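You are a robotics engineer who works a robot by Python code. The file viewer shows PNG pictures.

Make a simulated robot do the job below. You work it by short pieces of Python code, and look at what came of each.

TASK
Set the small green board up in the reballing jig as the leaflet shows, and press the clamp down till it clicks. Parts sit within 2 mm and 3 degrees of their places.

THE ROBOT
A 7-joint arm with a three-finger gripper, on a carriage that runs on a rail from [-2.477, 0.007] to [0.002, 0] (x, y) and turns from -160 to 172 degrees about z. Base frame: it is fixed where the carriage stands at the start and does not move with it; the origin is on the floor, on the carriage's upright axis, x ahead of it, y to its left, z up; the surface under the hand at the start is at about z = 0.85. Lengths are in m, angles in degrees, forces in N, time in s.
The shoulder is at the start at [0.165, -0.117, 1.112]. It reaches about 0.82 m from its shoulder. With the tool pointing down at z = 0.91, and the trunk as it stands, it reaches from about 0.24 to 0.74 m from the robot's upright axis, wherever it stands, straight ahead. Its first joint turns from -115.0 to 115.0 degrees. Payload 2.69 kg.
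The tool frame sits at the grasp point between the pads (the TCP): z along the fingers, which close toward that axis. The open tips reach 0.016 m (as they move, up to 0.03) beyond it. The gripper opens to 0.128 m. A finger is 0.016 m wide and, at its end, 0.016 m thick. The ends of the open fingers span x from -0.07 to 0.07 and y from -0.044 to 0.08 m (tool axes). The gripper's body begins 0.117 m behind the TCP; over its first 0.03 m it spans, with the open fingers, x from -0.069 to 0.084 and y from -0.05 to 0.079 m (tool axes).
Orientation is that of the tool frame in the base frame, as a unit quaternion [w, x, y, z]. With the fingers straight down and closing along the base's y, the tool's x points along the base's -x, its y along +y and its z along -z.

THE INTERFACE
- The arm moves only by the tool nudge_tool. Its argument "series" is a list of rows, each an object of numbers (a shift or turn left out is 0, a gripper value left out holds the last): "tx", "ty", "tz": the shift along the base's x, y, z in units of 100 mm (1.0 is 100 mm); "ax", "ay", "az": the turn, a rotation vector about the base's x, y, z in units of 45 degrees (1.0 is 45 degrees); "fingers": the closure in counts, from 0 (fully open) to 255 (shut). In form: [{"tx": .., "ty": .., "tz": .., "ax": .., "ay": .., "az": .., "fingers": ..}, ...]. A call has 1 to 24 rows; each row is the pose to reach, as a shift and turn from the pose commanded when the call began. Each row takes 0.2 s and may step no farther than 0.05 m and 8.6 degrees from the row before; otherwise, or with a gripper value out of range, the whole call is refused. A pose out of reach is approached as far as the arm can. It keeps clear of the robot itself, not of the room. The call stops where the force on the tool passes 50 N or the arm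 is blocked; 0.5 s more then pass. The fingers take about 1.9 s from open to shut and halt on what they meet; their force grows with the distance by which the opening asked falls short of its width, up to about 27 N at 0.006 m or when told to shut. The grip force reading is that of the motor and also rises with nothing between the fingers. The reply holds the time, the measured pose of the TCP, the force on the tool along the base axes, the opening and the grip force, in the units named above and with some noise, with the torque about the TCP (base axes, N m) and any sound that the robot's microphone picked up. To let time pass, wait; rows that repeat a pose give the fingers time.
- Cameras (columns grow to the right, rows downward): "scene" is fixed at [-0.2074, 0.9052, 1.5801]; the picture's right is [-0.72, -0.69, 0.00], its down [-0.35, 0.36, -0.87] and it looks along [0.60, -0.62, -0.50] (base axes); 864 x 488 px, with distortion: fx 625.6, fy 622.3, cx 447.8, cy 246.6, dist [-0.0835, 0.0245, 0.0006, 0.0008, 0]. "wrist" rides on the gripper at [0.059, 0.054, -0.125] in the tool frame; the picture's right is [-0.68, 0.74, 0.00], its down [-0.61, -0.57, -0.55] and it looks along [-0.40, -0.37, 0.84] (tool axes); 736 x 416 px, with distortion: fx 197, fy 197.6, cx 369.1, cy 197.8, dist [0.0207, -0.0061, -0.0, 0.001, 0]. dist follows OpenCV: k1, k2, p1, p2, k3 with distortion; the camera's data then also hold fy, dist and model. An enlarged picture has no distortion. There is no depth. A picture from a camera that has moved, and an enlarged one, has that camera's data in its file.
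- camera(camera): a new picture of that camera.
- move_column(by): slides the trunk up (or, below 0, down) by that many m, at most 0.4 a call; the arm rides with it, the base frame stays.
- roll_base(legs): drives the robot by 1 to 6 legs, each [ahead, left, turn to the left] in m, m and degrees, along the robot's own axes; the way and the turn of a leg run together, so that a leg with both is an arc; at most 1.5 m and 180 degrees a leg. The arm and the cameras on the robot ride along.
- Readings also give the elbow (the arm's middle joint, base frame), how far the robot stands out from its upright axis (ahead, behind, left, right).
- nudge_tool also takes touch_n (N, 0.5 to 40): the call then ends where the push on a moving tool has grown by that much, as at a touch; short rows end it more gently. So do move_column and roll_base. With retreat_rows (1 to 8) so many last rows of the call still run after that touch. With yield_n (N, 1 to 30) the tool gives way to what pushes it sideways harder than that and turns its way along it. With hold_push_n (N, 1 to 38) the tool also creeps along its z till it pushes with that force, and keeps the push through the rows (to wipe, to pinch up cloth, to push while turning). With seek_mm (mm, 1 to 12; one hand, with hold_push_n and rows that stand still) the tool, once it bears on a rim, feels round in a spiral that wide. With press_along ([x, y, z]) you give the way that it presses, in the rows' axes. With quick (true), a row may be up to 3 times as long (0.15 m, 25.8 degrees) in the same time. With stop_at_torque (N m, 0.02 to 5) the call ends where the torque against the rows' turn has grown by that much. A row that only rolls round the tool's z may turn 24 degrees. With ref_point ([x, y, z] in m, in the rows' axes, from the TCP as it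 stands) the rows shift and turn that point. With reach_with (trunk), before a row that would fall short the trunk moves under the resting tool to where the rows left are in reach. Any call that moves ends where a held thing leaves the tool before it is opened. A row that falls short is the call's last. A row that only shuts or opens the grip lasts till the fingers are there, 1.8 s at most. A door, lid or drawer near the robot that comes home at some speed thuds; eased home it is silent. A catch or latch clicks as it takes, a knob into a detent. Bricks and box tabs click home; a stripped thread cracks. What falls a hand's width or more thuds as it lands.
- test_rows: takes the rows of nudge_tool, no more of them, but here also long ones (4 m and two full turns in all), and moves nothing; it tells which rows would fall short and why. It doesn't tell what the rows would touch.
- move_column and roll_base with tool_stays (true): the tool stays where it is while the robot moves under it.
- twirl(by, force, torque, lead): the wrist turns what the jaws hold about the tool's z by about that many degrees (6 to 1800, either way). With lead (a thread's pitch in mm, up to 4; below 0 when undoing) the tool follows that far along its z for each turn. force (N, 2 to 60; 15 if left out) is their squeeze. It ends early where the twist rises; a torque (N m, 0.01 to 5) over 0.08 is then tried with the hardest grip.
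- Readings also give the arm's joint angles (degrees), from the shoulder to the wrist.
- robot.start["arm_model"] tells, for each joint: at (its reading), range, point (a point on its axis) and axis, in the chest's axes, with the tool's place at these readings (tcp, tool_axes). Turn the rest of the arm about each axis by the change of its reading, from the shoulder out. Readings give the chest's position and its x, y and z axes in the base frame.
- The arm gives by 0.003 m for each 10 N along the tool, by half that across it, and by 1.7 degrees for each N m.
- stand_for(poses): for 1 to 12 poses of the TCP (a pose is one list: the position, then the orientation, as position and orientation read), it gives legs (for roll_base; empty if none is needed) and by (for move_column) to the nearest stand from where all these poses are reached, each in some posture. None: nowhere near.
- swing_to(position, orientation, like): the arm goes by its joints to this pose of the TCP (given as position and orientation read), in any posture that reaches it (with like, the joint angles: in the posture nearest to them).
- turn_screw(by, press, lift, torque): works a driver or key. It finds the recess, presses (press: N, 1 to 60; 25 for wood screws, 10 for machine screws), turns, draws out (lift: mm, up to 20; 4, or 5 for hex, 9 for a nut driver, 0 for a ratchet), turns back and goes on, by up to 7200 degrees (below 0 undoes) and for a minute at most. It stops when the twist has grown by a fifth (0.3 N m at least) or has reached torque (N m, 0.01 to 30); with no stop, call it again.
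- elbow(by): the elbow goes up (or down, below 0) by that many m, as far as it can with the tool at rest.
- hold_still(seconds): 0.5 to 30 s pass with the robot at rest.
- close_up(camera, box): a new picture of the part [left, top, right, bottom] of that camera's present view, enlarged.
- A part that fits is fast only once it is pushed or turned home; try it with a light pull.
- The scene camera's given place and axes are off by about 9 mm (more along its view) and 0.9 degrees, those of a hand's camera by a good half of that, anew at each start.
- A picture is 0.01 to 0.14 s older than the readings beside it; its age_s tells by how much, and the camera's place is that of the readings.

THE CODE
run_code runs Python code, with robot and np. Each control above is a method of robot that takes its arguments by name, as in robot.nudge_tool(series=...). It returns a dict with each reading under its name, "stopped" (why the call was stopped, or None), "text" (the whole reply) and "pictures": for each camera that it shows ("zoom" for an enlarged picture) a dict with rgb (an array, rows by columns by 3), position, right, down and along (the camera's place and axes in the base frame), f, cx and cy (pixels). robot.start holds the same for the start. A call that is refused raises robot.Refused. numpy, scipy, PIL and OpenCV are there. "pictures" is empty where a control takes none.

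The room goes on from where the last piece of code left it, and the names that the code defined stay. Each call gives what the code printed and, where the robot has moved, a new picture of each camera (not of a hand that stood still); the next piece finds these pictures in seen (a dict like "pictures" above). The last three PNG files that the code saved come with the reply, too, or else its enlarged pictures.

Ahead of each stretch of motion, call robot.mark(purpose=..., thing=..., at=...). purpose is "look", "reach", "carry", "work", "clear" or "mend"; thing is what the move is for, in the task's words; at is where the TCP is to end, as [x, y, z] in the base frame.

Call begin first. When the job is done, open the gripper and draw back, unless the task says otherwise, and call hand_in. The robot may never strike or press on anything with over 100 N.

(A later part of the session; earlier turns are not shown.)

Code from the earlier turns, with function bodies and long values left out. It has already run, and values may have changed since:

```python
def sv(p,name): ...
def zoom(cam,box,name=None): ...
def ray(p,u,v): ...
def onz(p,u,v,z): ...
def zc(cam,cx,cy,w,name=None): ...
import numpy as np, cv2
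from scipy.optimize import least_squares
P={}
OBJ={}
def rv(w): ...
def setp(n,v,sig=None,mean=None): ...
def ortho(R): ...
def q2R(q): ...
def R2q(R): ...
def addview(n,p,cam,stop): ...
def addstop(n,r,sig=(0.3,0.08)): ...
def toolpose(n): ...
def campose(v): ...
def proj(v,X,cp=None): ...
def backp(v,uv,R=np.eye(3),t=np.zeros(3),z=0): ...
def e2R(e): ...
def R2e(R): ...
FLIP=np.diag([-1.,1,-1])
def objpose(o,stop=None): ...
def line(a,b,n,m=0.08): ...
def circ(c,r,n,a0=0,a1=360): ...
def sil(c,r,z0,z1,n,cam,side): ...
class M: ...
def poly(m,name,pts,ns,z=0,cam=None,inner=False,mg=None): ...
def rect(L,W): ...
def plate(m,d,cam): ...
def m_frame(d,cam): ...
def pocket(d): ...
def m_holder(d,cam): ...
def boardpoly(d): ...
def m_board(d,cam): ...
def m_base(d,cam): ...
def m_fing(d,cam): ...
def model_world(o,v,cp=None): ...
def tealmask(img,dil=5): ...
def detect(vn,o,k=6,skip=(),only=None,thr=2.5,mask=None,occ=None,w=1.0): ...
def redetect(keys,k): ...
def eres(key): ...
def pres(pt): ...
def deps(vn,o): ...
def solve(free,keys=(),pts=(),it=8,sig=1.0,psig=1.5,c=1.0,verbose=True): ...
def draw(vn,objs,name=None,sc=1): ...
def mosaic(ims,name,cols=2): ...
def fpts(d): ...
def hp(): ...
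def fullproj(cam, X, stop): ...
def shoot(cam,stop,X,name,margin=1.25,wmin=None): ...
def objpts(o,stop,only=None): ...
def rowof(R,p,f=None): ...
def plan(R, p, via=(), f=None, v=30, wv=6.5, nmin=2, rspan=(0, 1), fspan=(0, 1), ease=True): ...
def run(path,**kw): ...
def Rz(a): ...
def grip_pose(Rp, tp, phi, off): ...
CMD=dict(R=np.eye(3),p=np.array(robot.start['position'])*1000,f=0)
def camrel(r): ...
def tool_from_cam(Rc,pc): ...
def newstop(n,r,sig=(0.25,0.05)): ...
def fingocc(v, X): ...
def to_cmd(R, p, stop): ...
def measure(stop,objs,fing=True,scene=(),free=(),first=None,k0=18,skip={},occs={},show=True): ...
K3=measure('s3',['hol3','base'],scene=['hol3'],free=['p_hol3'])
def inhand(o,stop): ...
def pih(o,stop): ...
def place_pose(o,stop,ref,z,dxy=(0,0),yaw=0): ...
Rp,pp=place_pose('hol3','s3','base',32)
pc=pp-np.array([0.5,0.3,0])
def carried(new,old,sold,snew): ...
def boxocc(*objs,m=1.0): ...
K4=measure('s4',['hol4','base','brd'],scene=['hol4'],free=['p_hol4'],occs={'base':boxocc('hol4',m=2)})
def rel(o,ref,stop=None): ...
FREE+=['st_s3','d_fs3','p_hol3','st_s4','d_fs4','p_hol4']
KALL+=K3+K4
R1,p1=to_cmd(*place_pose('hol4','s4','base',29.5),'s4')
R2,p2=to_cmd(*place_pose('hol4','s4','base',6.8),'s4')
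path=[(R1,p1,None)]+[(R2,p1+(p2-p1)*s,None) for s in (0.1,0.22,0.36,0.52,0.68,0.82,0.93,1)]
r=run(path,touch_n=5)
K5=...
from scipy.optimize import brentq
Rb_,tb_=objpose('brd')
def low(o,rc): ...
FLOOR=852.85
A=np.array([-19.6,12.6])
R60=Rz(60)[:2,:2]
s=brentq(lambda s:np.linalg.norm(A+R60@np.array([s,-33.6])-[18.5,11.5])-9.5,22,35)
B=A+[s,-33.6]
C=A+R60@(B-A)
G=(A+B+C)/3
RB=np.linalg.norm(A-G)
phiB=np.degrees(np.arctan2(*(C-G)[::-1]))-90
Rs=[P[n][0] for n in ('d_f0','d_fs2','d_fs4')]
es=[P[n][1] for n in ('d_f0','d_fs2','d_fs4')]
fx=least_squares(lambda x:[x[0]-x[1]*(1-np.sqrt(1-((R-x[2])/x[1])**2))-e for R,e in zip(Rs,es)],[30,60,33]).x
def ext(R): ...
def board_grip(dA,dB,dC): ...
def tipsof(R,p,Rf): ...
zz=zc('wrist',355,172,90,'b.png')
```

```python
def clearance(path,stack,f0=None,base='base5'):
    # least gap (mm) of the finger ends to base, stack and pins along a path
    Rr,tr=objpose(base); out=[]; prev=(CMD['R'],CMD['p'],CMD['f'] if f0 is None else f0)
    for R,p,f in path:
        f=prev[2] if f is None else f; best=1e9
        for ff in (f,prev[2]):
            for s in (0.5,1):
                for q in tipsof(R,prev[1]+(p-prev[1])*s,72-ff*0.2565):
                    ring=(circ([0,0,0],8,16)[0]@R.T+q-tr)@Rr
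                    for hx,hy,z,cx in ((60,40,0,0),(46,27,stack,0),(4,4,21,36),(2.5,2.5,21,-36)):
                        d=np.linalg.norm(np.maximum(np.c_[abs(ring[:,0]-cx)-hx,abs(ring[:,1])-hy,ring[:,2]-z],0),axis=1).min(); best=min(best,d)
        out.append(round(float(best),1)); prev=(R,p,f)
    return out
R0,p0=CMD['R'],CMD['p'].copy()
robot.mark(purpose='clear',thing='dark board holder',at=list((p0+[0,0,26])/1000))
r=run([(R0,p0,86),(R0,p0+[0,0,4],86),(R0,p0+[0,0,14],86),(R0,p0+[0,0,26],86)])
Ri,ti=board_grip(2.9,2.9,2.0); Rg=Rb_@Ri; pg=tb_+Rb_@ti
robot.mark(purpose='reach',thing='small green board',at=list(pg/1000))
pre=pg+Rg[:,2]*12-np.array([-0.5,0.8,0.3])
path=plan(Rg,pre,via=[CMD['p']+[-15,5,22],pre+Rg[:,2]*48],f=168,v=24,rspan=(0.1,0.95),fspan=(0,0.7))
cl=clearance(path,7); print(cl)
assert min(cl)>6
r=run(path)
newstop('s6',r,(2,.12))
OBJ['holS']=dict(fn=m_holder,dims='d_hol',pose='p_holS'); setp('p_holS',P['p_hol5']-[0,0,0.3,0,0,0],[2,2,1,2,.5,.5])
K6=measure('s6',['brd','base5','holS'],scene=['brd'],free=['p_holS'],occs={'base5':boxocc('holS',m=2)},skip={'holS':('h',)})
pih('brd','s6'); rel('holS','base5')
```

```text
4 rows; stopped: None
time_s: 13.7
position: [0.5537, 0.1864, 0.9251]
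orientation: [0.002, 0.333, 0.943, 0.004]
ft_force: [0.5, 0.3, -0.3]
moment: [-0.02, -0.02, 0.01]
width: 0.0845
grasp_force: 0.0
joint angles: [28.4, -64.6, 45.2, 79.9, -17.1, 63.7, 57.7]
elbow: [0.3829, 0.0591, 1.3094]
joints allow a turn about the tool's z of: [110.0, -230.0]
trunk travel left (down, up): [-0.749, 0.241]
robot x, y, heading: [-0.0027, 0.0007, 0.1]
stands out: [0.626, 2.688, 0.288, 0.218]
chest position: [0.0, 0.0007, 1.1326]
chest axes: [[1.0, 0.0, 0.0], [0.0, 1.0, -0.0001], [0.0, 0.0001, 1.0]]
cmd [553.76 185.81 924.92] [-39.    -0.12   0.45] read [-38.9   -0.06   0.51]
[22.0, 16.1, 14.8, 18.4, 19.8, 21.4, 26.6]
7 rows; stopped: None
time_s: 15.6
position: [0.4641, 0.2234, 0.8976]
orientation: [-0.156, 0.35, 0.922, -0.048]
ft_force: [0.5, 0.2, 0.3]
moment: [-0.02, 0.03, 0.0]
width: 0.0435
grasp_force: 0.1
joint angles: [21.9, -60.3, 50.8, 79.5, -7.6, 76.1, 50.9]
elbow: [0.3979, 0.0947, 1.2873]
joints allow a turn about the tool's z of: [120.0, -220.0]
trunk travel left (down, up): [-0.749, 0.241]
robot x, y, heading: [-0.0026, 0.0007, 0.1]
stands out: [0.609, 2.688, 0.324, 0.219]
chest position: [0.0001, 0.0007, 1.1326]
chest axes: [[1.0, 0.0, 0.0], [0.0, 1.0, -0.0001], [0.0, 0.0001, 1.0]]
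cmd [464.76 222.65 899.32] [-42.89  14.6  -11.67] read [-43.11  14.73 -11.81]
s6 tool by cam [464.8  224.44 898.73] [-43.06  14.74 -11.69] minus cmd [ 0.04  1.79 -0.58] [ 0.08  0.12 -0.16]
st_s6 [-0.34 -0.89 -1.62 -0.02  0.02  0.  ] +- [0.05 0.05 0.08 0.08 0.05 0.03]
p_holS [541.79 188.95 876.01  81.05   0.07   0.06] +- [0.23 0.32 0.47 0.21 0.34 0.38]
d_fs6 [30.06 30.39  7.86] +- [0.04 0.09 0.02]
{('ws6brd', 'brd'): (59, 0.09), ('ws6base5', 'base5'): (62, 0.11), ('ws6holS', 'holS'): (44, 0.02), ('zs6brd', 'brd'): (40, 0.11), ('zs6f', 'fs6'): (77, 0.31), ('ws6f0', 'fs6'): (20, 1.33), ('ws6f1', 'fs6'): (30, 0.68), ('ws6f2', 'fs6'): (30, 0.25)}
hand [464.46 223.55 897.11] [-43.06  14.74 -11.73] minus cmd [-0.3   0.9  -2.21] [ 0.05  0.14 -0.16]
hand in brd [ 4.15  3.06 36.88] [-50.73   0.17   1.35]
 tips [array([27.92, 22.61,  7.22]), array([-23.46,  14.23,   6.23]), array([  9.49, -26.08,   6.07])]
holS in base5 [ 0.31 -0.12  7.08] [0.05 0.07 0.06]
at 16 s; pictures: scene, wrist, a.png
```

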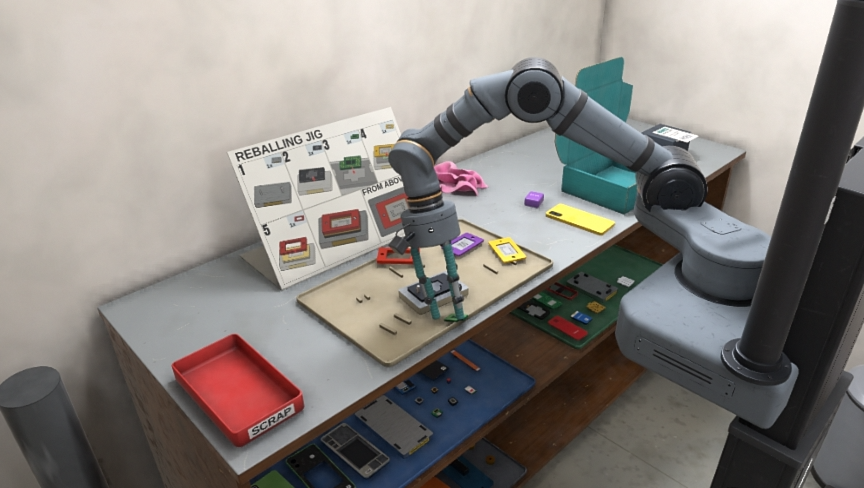

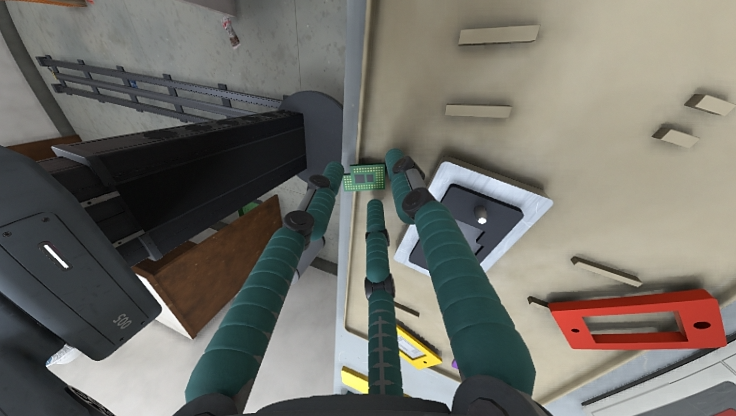

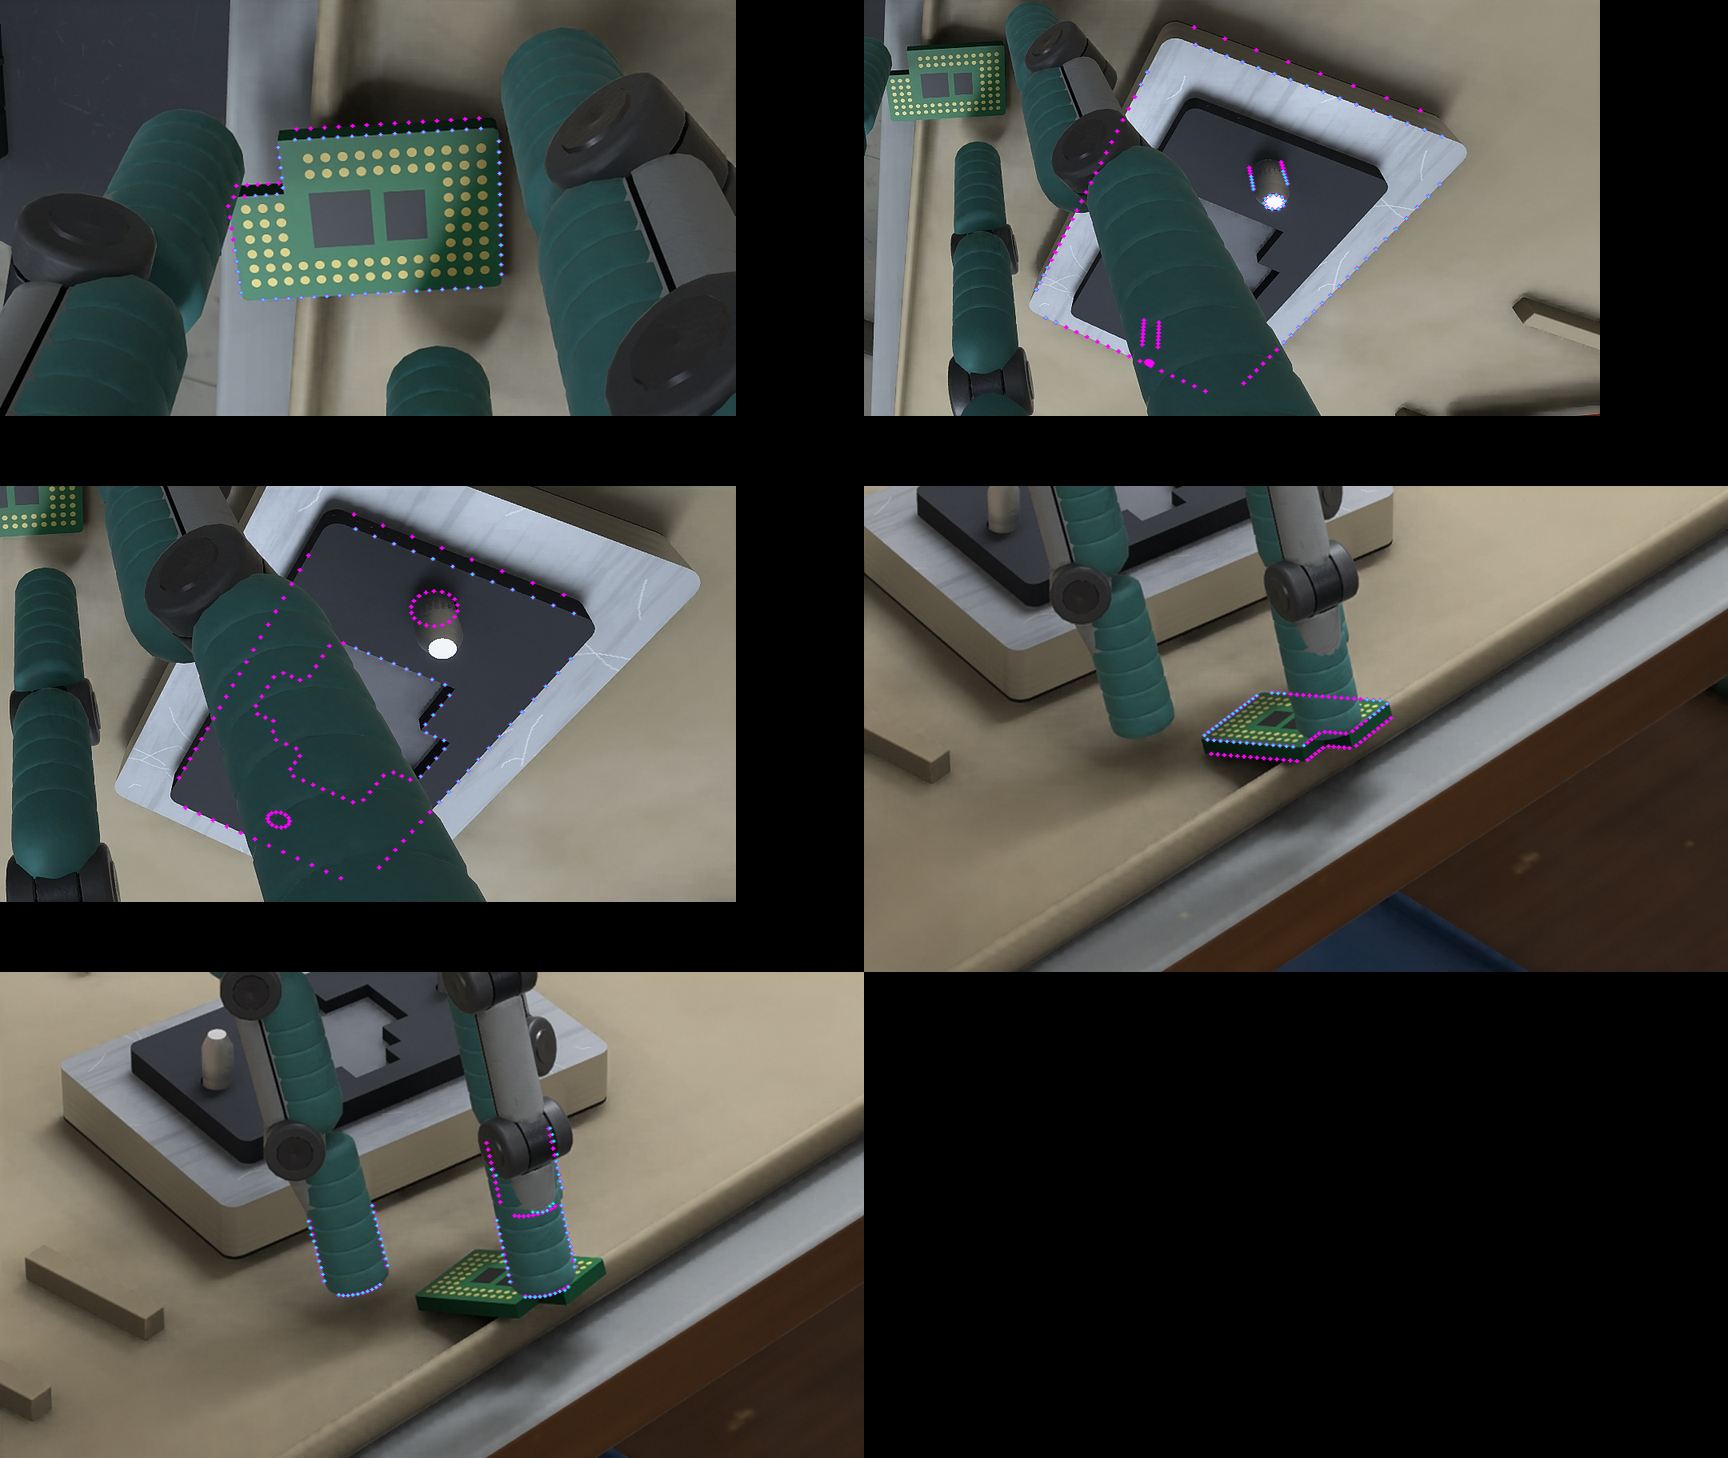

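```python
detect('zs6f','fs6',k=3,skip=('f2','e2'))
FREE+=['st_s6','d_fs6','p_holS','p_base5','st_s5','p_hol5']; KALL+=K5+K6
solve(FREE,KALL,c=0.7,verbose=False,it=5)
for n in ('scene','wrist','p_base5','p_brd','d_fs6','fround'): print(n,P[n].round(2))
names=('d_f0','d_fs2','d_fs4','d_fs6'); Rs=[P[n][0] for n in names]; es=[P[n][1] for n in names]
o=least_squares(lambda x:[x[0]-x[1]*(1-np.sqrt(1-((R-x[2])/x[1])**2))-e for R,e in zip(Rs,es)],[30,60,33]); fx=o.x; print(fx,o.fun,ext(25.1))
Rb_,tb_=objpose('brd')
Ri,ti=board_grip(2.9,2.9,2.0); Rg=Rb_@Ri; pg=tb_+Rb_@ti
Rc,pc=to_cmd(Rg,pg+Rg[:,2]*0.3,'s6')
path=plan(Rc,pc,v=4); path=[(a,b,179) for a,b,_ in path]
r=run(path,touch_n=4)
newstop('s7',r,(2,.12))
OBJ['brd7']=dict(fn=m_board,dims='d_brd',pose='p_brd7'); setp('p_brd7',P['p_brd'].copy(),[1,1,1,2,2,2])
K7=measure('s7',['brd7','base5','holS'],scene=['brd7'],free=['p_brd7'],occs={'base5':boxocc('holS',m=2)},skip={'holS':('h',)})
pih('brd','s7'); rel('brd7','brd')
```

```text
scene [ 2.03  4.85 -1.05 -0.38 -0.73 -0.36]
wrist [ 1.96 -0.71 -3.89 -0.07 -0.37 -0.06]
p_base5 [541.61 188.95 868.92  80.99  -0.    -0.  ]
p_brd [448.82 220.13 863.41   9.98  19.2    3.4 ]
d_fs6 [30.05 30.53  7.86]
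fround [2.41]
[30.5226 69.0558 30.0422] [ 0.0069 -0.0365  0.0398 -0.0102] 30.345495948679755
3 rows; stopped: None
time_s: 16.7
position: [0.4604, 0.224, 0.8912]
orientation: [-0.151, 0.346, 0.925, -0.047]
ft_force: [-0.2, 0.3, 0.2]
moment: [-0.07, -0.07, 0.0]
width: 0.0376
grasp_force: 0.0
joint angles: [22.7, -61.8, 51.0, 80.8, -6.8, 73.7, 51.7]
elbow: [0.3951, 0.0933, 1.2877]
joints allow a turn about the tool's z of: [120.0, -220.0]
trunk travel left (down, up): [-0.749, 0.241]
robot x, y, heading: [-0.0026, 0.0007, 0.1]
stands out: [0.602, 2.688, 0.324, 0.219]
chest position: [0.0002, 0.0005, 1.1326]
chest axes: [[1.0, 0.0, -0.0001], [0.0, 1.0, 0.0001], [0.0001, -0.0001, 1.0]]
cmd [460.97 222.79 891.16] [-42.7   14.45 -11.63] read [-42.45  14.28 -11.39]
s7 tool by cam [461.25 224.83 890.64] [-42.44  14.29 -11.22] minus cmd [ 0.27  2.04 -0.52] [ 0.18 -0.39  0.16]
st_s7 [-0.2  -1.37 -0.51 -0.03  0.14 -0.06] +- [0.08 0.1  0.18 0.08 0.06 0.03]
p_brd7 [448.92 220.1  863.29  10.02  19.14   3.4 ] +- [0.11 0.1  0.12 0.22 0.21 0.21]
d_fs7 [27.02 30.4   7.86] +- [0.04 0.12 0.02]
{('ws7brd7', 'brd7'): (38, 0.06), ('ws7base5', 'base5'): (58, 0.09), ('ws7holS', 'holS'): (54, 0.05), ('zs7brd7', 'brd7'): (38, 0.03), ('zs7f', 'fs7'): (67, 0.29), ('ws7f0', 'fs7'): (23, 0.8), ('ws7f1', 'fs7'): (30, 0.61), ('ws7f2', 'fs7'): (29, 0.4)}
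hand [461.04 223.46 890.13] [-42.54  14.37 -11.34] minus cmd [ 0.07  0.67 -1.03] [ 0.16 -0.25  0.09]
hand in brd [ 3.13  2.9  29.26] [-50.33  -0.29   1.63]
 tips [array([24.68, 20.57, -0.35]), array([-21.43,  12.72,  -1.63]), array([  8.44, -23.3 ,  -1.39])]
brd7 in brd [ 0.13 -0.05 -0.08] [ 0.04 -0.06 -0.01]
at 17 s; pictures: scene, wrist, a.png
```

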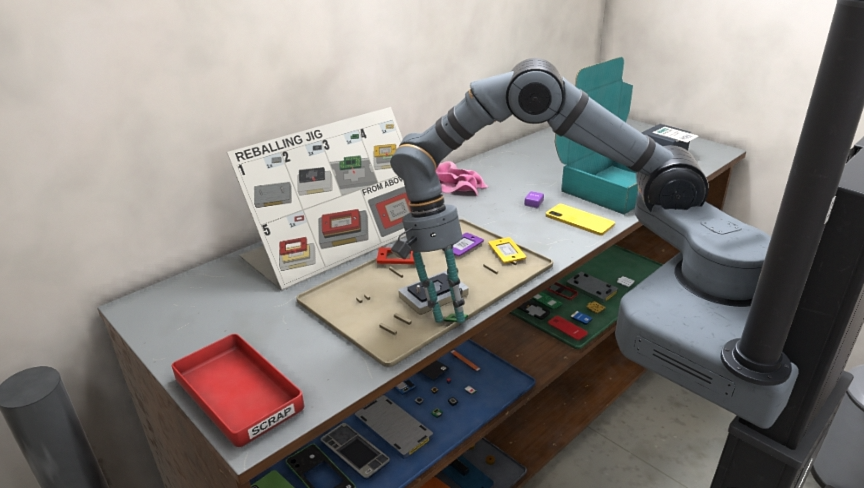

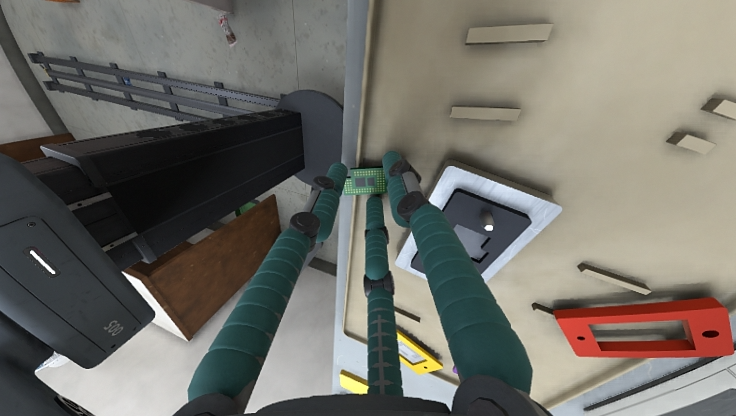

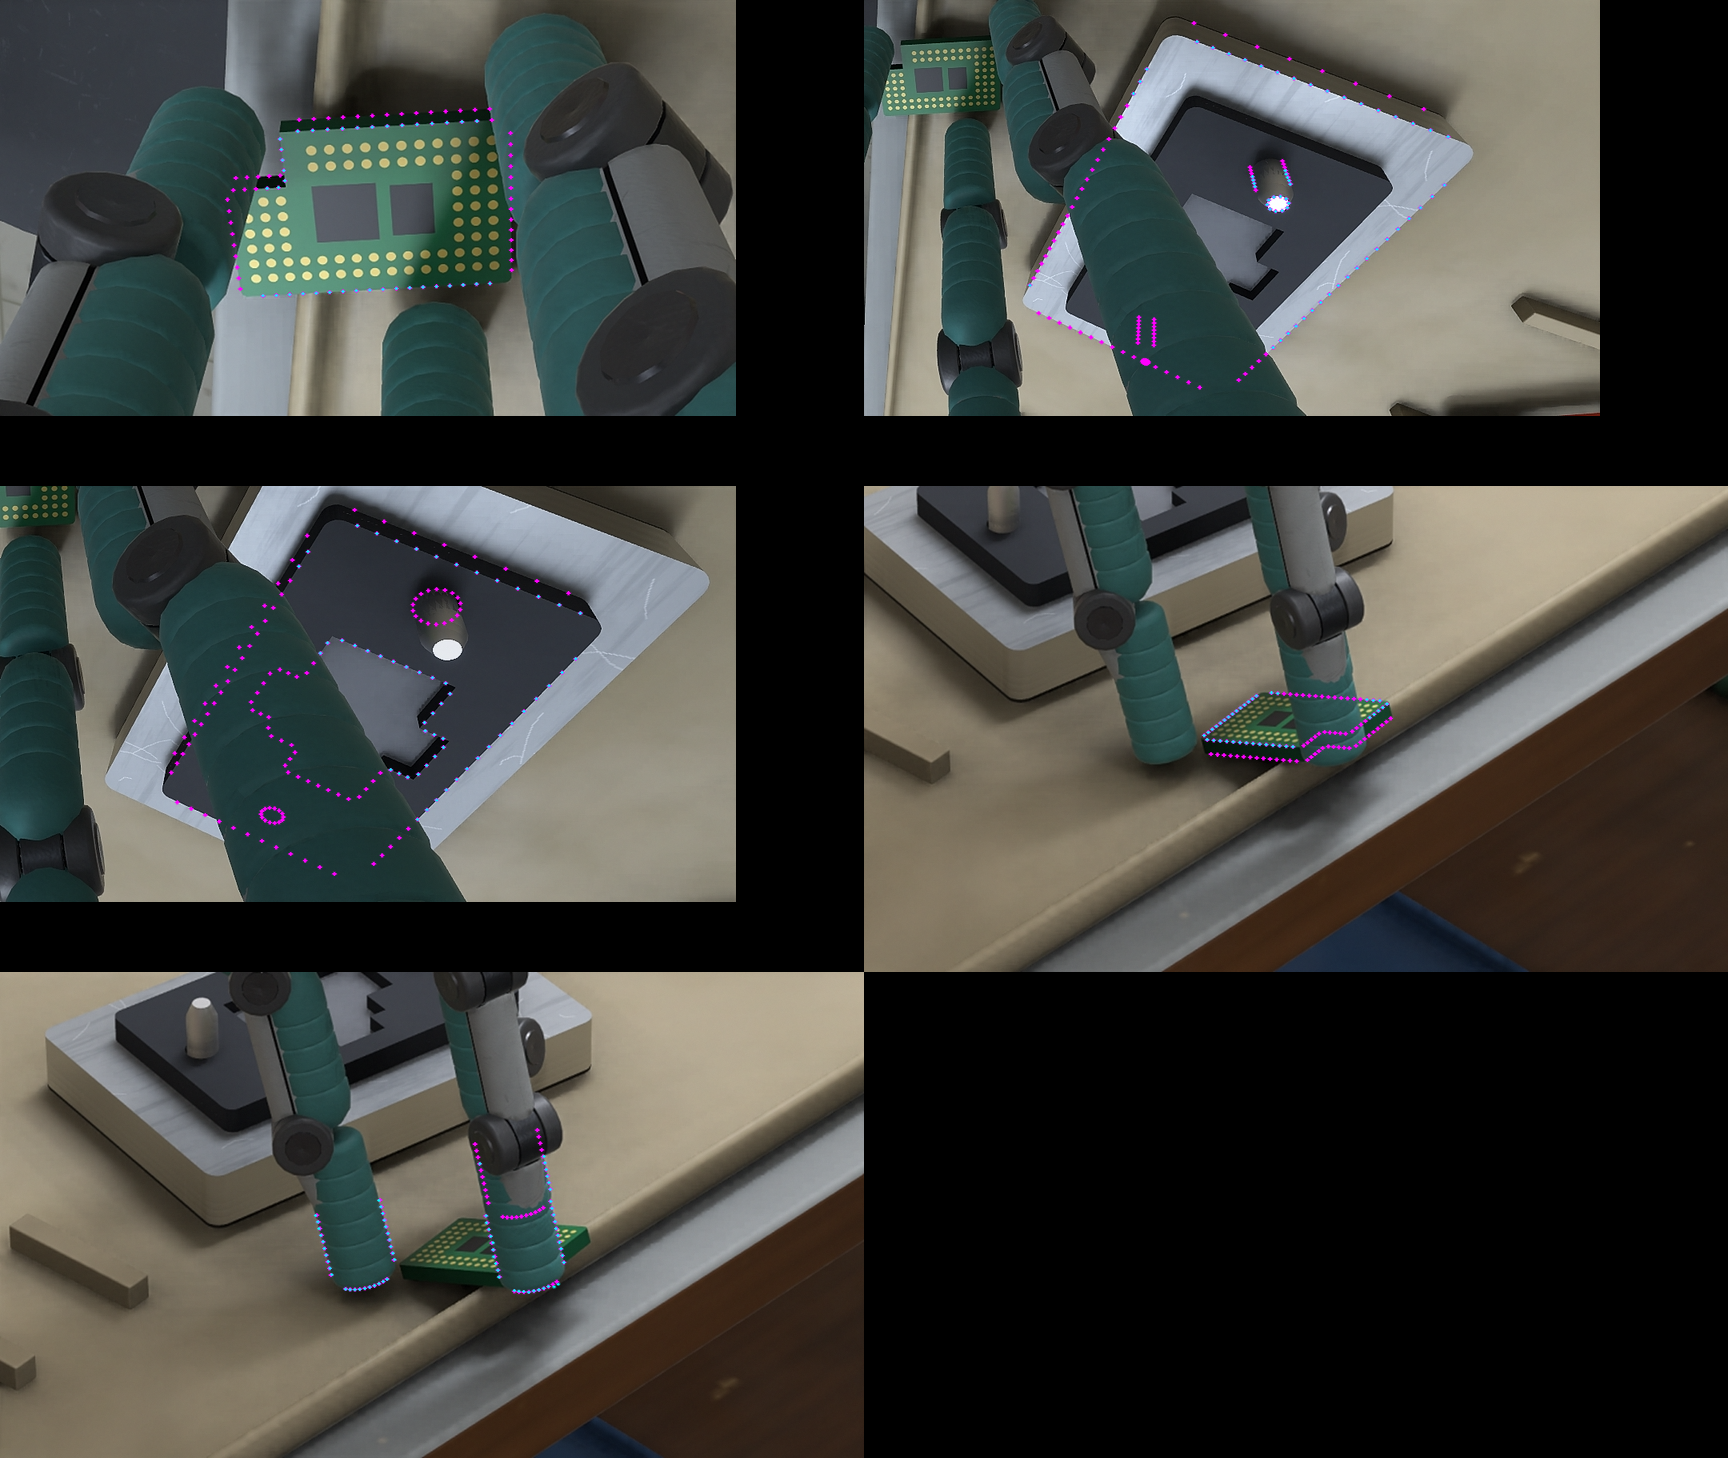

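```python
Ri,ti=board_grip(3.0,3.0,2.1); Rg=Rb_@Ri; pg=tb_+Rb_@(ti+[-0.2,-0.1,0])
Rc,pc=to_cmd(Rg,pg,'s7')
r=run([(Rc,(pc+CMD['p'])/2,None),(Rc,pc,None)])
newstop('s8',r,(2,.12))
K8=measure('s8',['brd','base5','holS'],scene=['brd'],occs={'base5':boxocc('holS',m=2)},skip={'holS':('h',)})
pih('brd','s8')
```

```text
2 rows; stopped: None
time_s: 17.2
position: [0.46, 0.2232, 0.8904]
orientation: [-0.155, 0.352, 0.922, -0.05]
ft_force: [0.3, -1.9, 0.9]
moment: [0.04, -0.03, 0.0]
width: 0.0376
grasp_force: 0.0
joint angles: [22.3, -61.2, 51.4, 80.3, -6.9, 74.4, 52.0]
elbow: [0.3961, 0.0969, 1.283]
joints allow a turn about the tool's z of: [120.0, -220.0]
trunk travel left (down, up): [-0.749, 0.241]
robot x, y, heading: [-0.0026, 0.0007, 0.1]
stands out: [0.605, 2.688, 0.325, 0.219]
chest position: [-0.0001, 0.0006, 1.1327]
chest axes: [[1.0, 0.0, 0.0001], [0.0, 1.0, 0.0], [-0.0001, 0.0, 1.0]]
cmd [460.39 223.1  889.64] [-43.04  14.67 -11.97] read [-43.32  14.51 -12.  ]
s8 tool by cam [460.52 223.63 890.34] [-43.38  14.46 -12.05] minus cmd [0.13 0.53 0.7 ] [-0.2  -0.11 -0.32]
st_s8 [-0.14  0.25 -0.5   0.04 -0.06  0.02] +- [0.04 0.05 0.09 0.08 0.05 0.03]
d_fs8 [26.97 30.57  7.87] +- [0.04 0.09 0.02]
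{('ws8brd', 'brd'): (37, 0.1), ('ws8base5', 'base5'): (58, 0.07), ('ws8holS', 'holS'): (55, 0.04), ('zs8brd', 'brd'): (38, 0.1), ('zs8f', 'fs8'): (70, 0.33), ('ws8f0', 'fs8'): (23, 1.04), ('ws8f1', 'fs8'): (30, 0.73), ('ws8f2', 'fs8'): (29, 0.38)}
hand [460.39 223.88 889.84] [-43.34  14.44 -11.98] minus cmd [-0.    0.79  0.2 ] [-0.16 -0.16 -0.3 ]
hand in brd [ 2.68  3.4  28.78] [-51.08  -0.05   1.19]
 tips [array([24.17, 20.72, -1.23]), array([-21.97,  13.48,  -2.09]), array([  7.38, -22.86,  -2.05])]
at 17 s; pictures: scene, wrist, a.png
```

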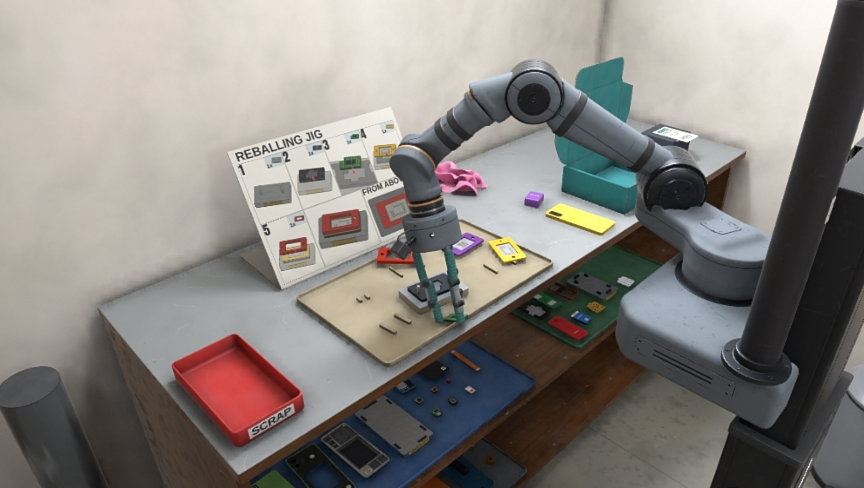

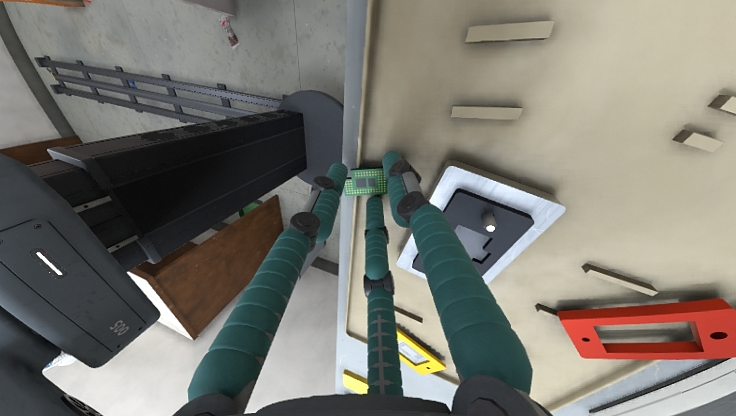

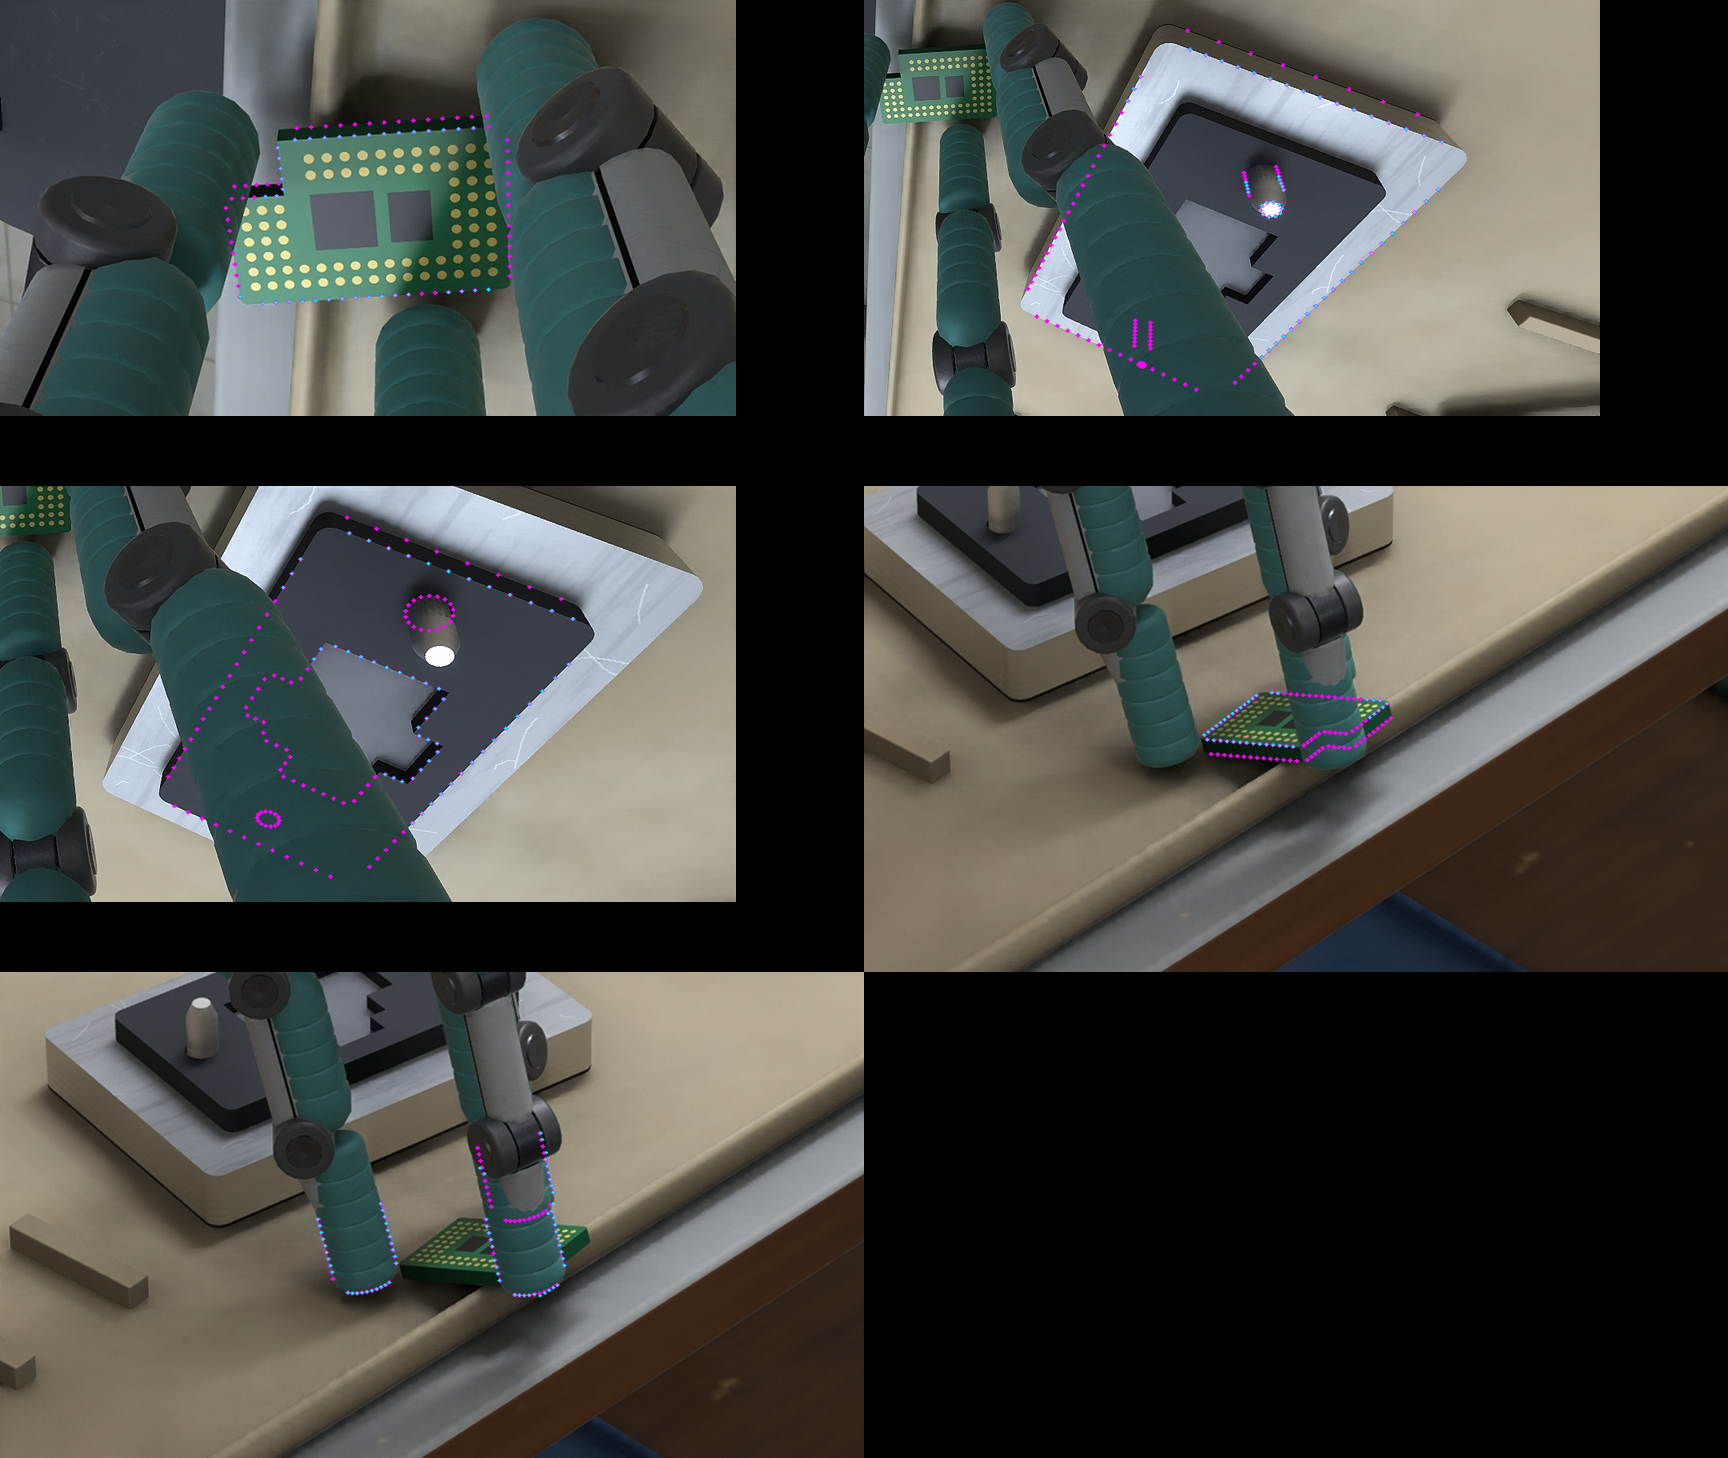

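```python
Ri,ti=board_grip(2.9,2.9,1.85); Rg=Rb_@Ri; pg=tb_+Rb_@(ti+[-0.6,-0.2,0])
Rc,pc=Rg,to_cmd(Rg,pg,'s8')[1]
print(pc-CMD['p'])
r=run([(Rc,pc,179),(Rc,pc,186),(Rc,pc,194),(Rc,pc,194)])
newstop('s9',r,(2,.12))
OBJ['brd9']=dict(fn=m_board,dims='d_brd',pose='p_brd9'); setp('p_brd9',P['p_brd'].copy(),[3,3,2,4,3,3])
K9=measure('s9',['brd9','base5','holS'],scene=['brd9'],free=['p_brd9'],occs={'base5':boxocc('holS',m=2)},skip={'holS':('h',)},k0=12)
pih('brd9','s9'); rel('brd9','brd')
```

```text
[-0.3112 -0.3731 -0.9436]
4 rows; stopped: None
time_s: 18.5
position: [0.459, 0.2227, 0.8894]
orientation: [-0.152, 0.351, 0.923, -0.045]
ft_force: [0.5, 0.2, 3.2]
mean force: [0.51, 0.32, 2.06]
moment: [0.01, 0.02, -0.02]
width: 0.034
grasp_force: 14.7
joint angles: [23.1, -62.1, 51.0, 81.2, -6.2, 73.0, 52.2]
elbow: [0.3961, 0.0927, 1.2864]
joints allow a turn about the tool's z of: [120.0, -220.0]
trunk travel left (down, up): [-0.749, 0.241]
robot x, y, heading: [-0.0026, 0.0007, 0.1]
stands out: [0.602, 2.688, 0.323, 0.218]
chest position: [-0.0001, 0.0005, 1.1326]
chest axes: [[1.0, 0.0, 0.0001], [0.0, 1.0, 0.0001], [-0.0001, -0.0001, 1.0]]
cmd [460.08 222.73 888.7 ] [-42.88  14.59 -11.45] read [-43.07  14.41 -11.3 ]
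s9 tool by cam [460.43 224.33 890.32] [-43.22  14.39 -11.33] minus cmd [0.35 1.6  1.63] [-0.05 -0.24 -0.38]
st_s9 [-0.6  -0.87 -1.35  0.04 -0.01  0.06] +- [0.07 0.1  0.19 0.08 0.06 0.04]
p_brd9 [448.47 219.54 863.41   9.36  19.8    2.95] +- [0.12 0.1  0.13 0.27 0.2  0.27]
d_fs9 [24.83 30.31  7.86] +- [0.04 0.12 0.02]
{('ws9brd9', 'brd9'): (26, 0.06), ('ws9base5', 'base5'): (60, 0.05), ('ws9holS', 'holS'): (61, 0.04), ('zs9brd9', 'brd9'): (35, 0.04), ('zs9f', 'fs9'): (77, 0.44), ('ws9f0', 'fs9'): (23, 0.72), ('ws9f1', 'fs9'): (30, 0.71), ('ws9f2', 'fs9'): (26, 0.39)}
hand [459.82 223.46 888.97] [-43.16  14.41 -11.29] minus cmd [-0.26  0.73  0.28] [-0.01 -0.25 -0.32]
hand in brd9 [ 2.49  3.46 27.92] [-50.3   -0.29   2.42]
 tips [array([22.66, 20.01, -1.31]), array([-19.71,  12.78,  -3.  ]), array([  7.76, -20.31,  -2.78])]
brd9 in brd [-0.42 -0.53 -0.11] [-0.61  0.57 -0.25]
at 19 s; pictures: scene, wrist, a.png
```

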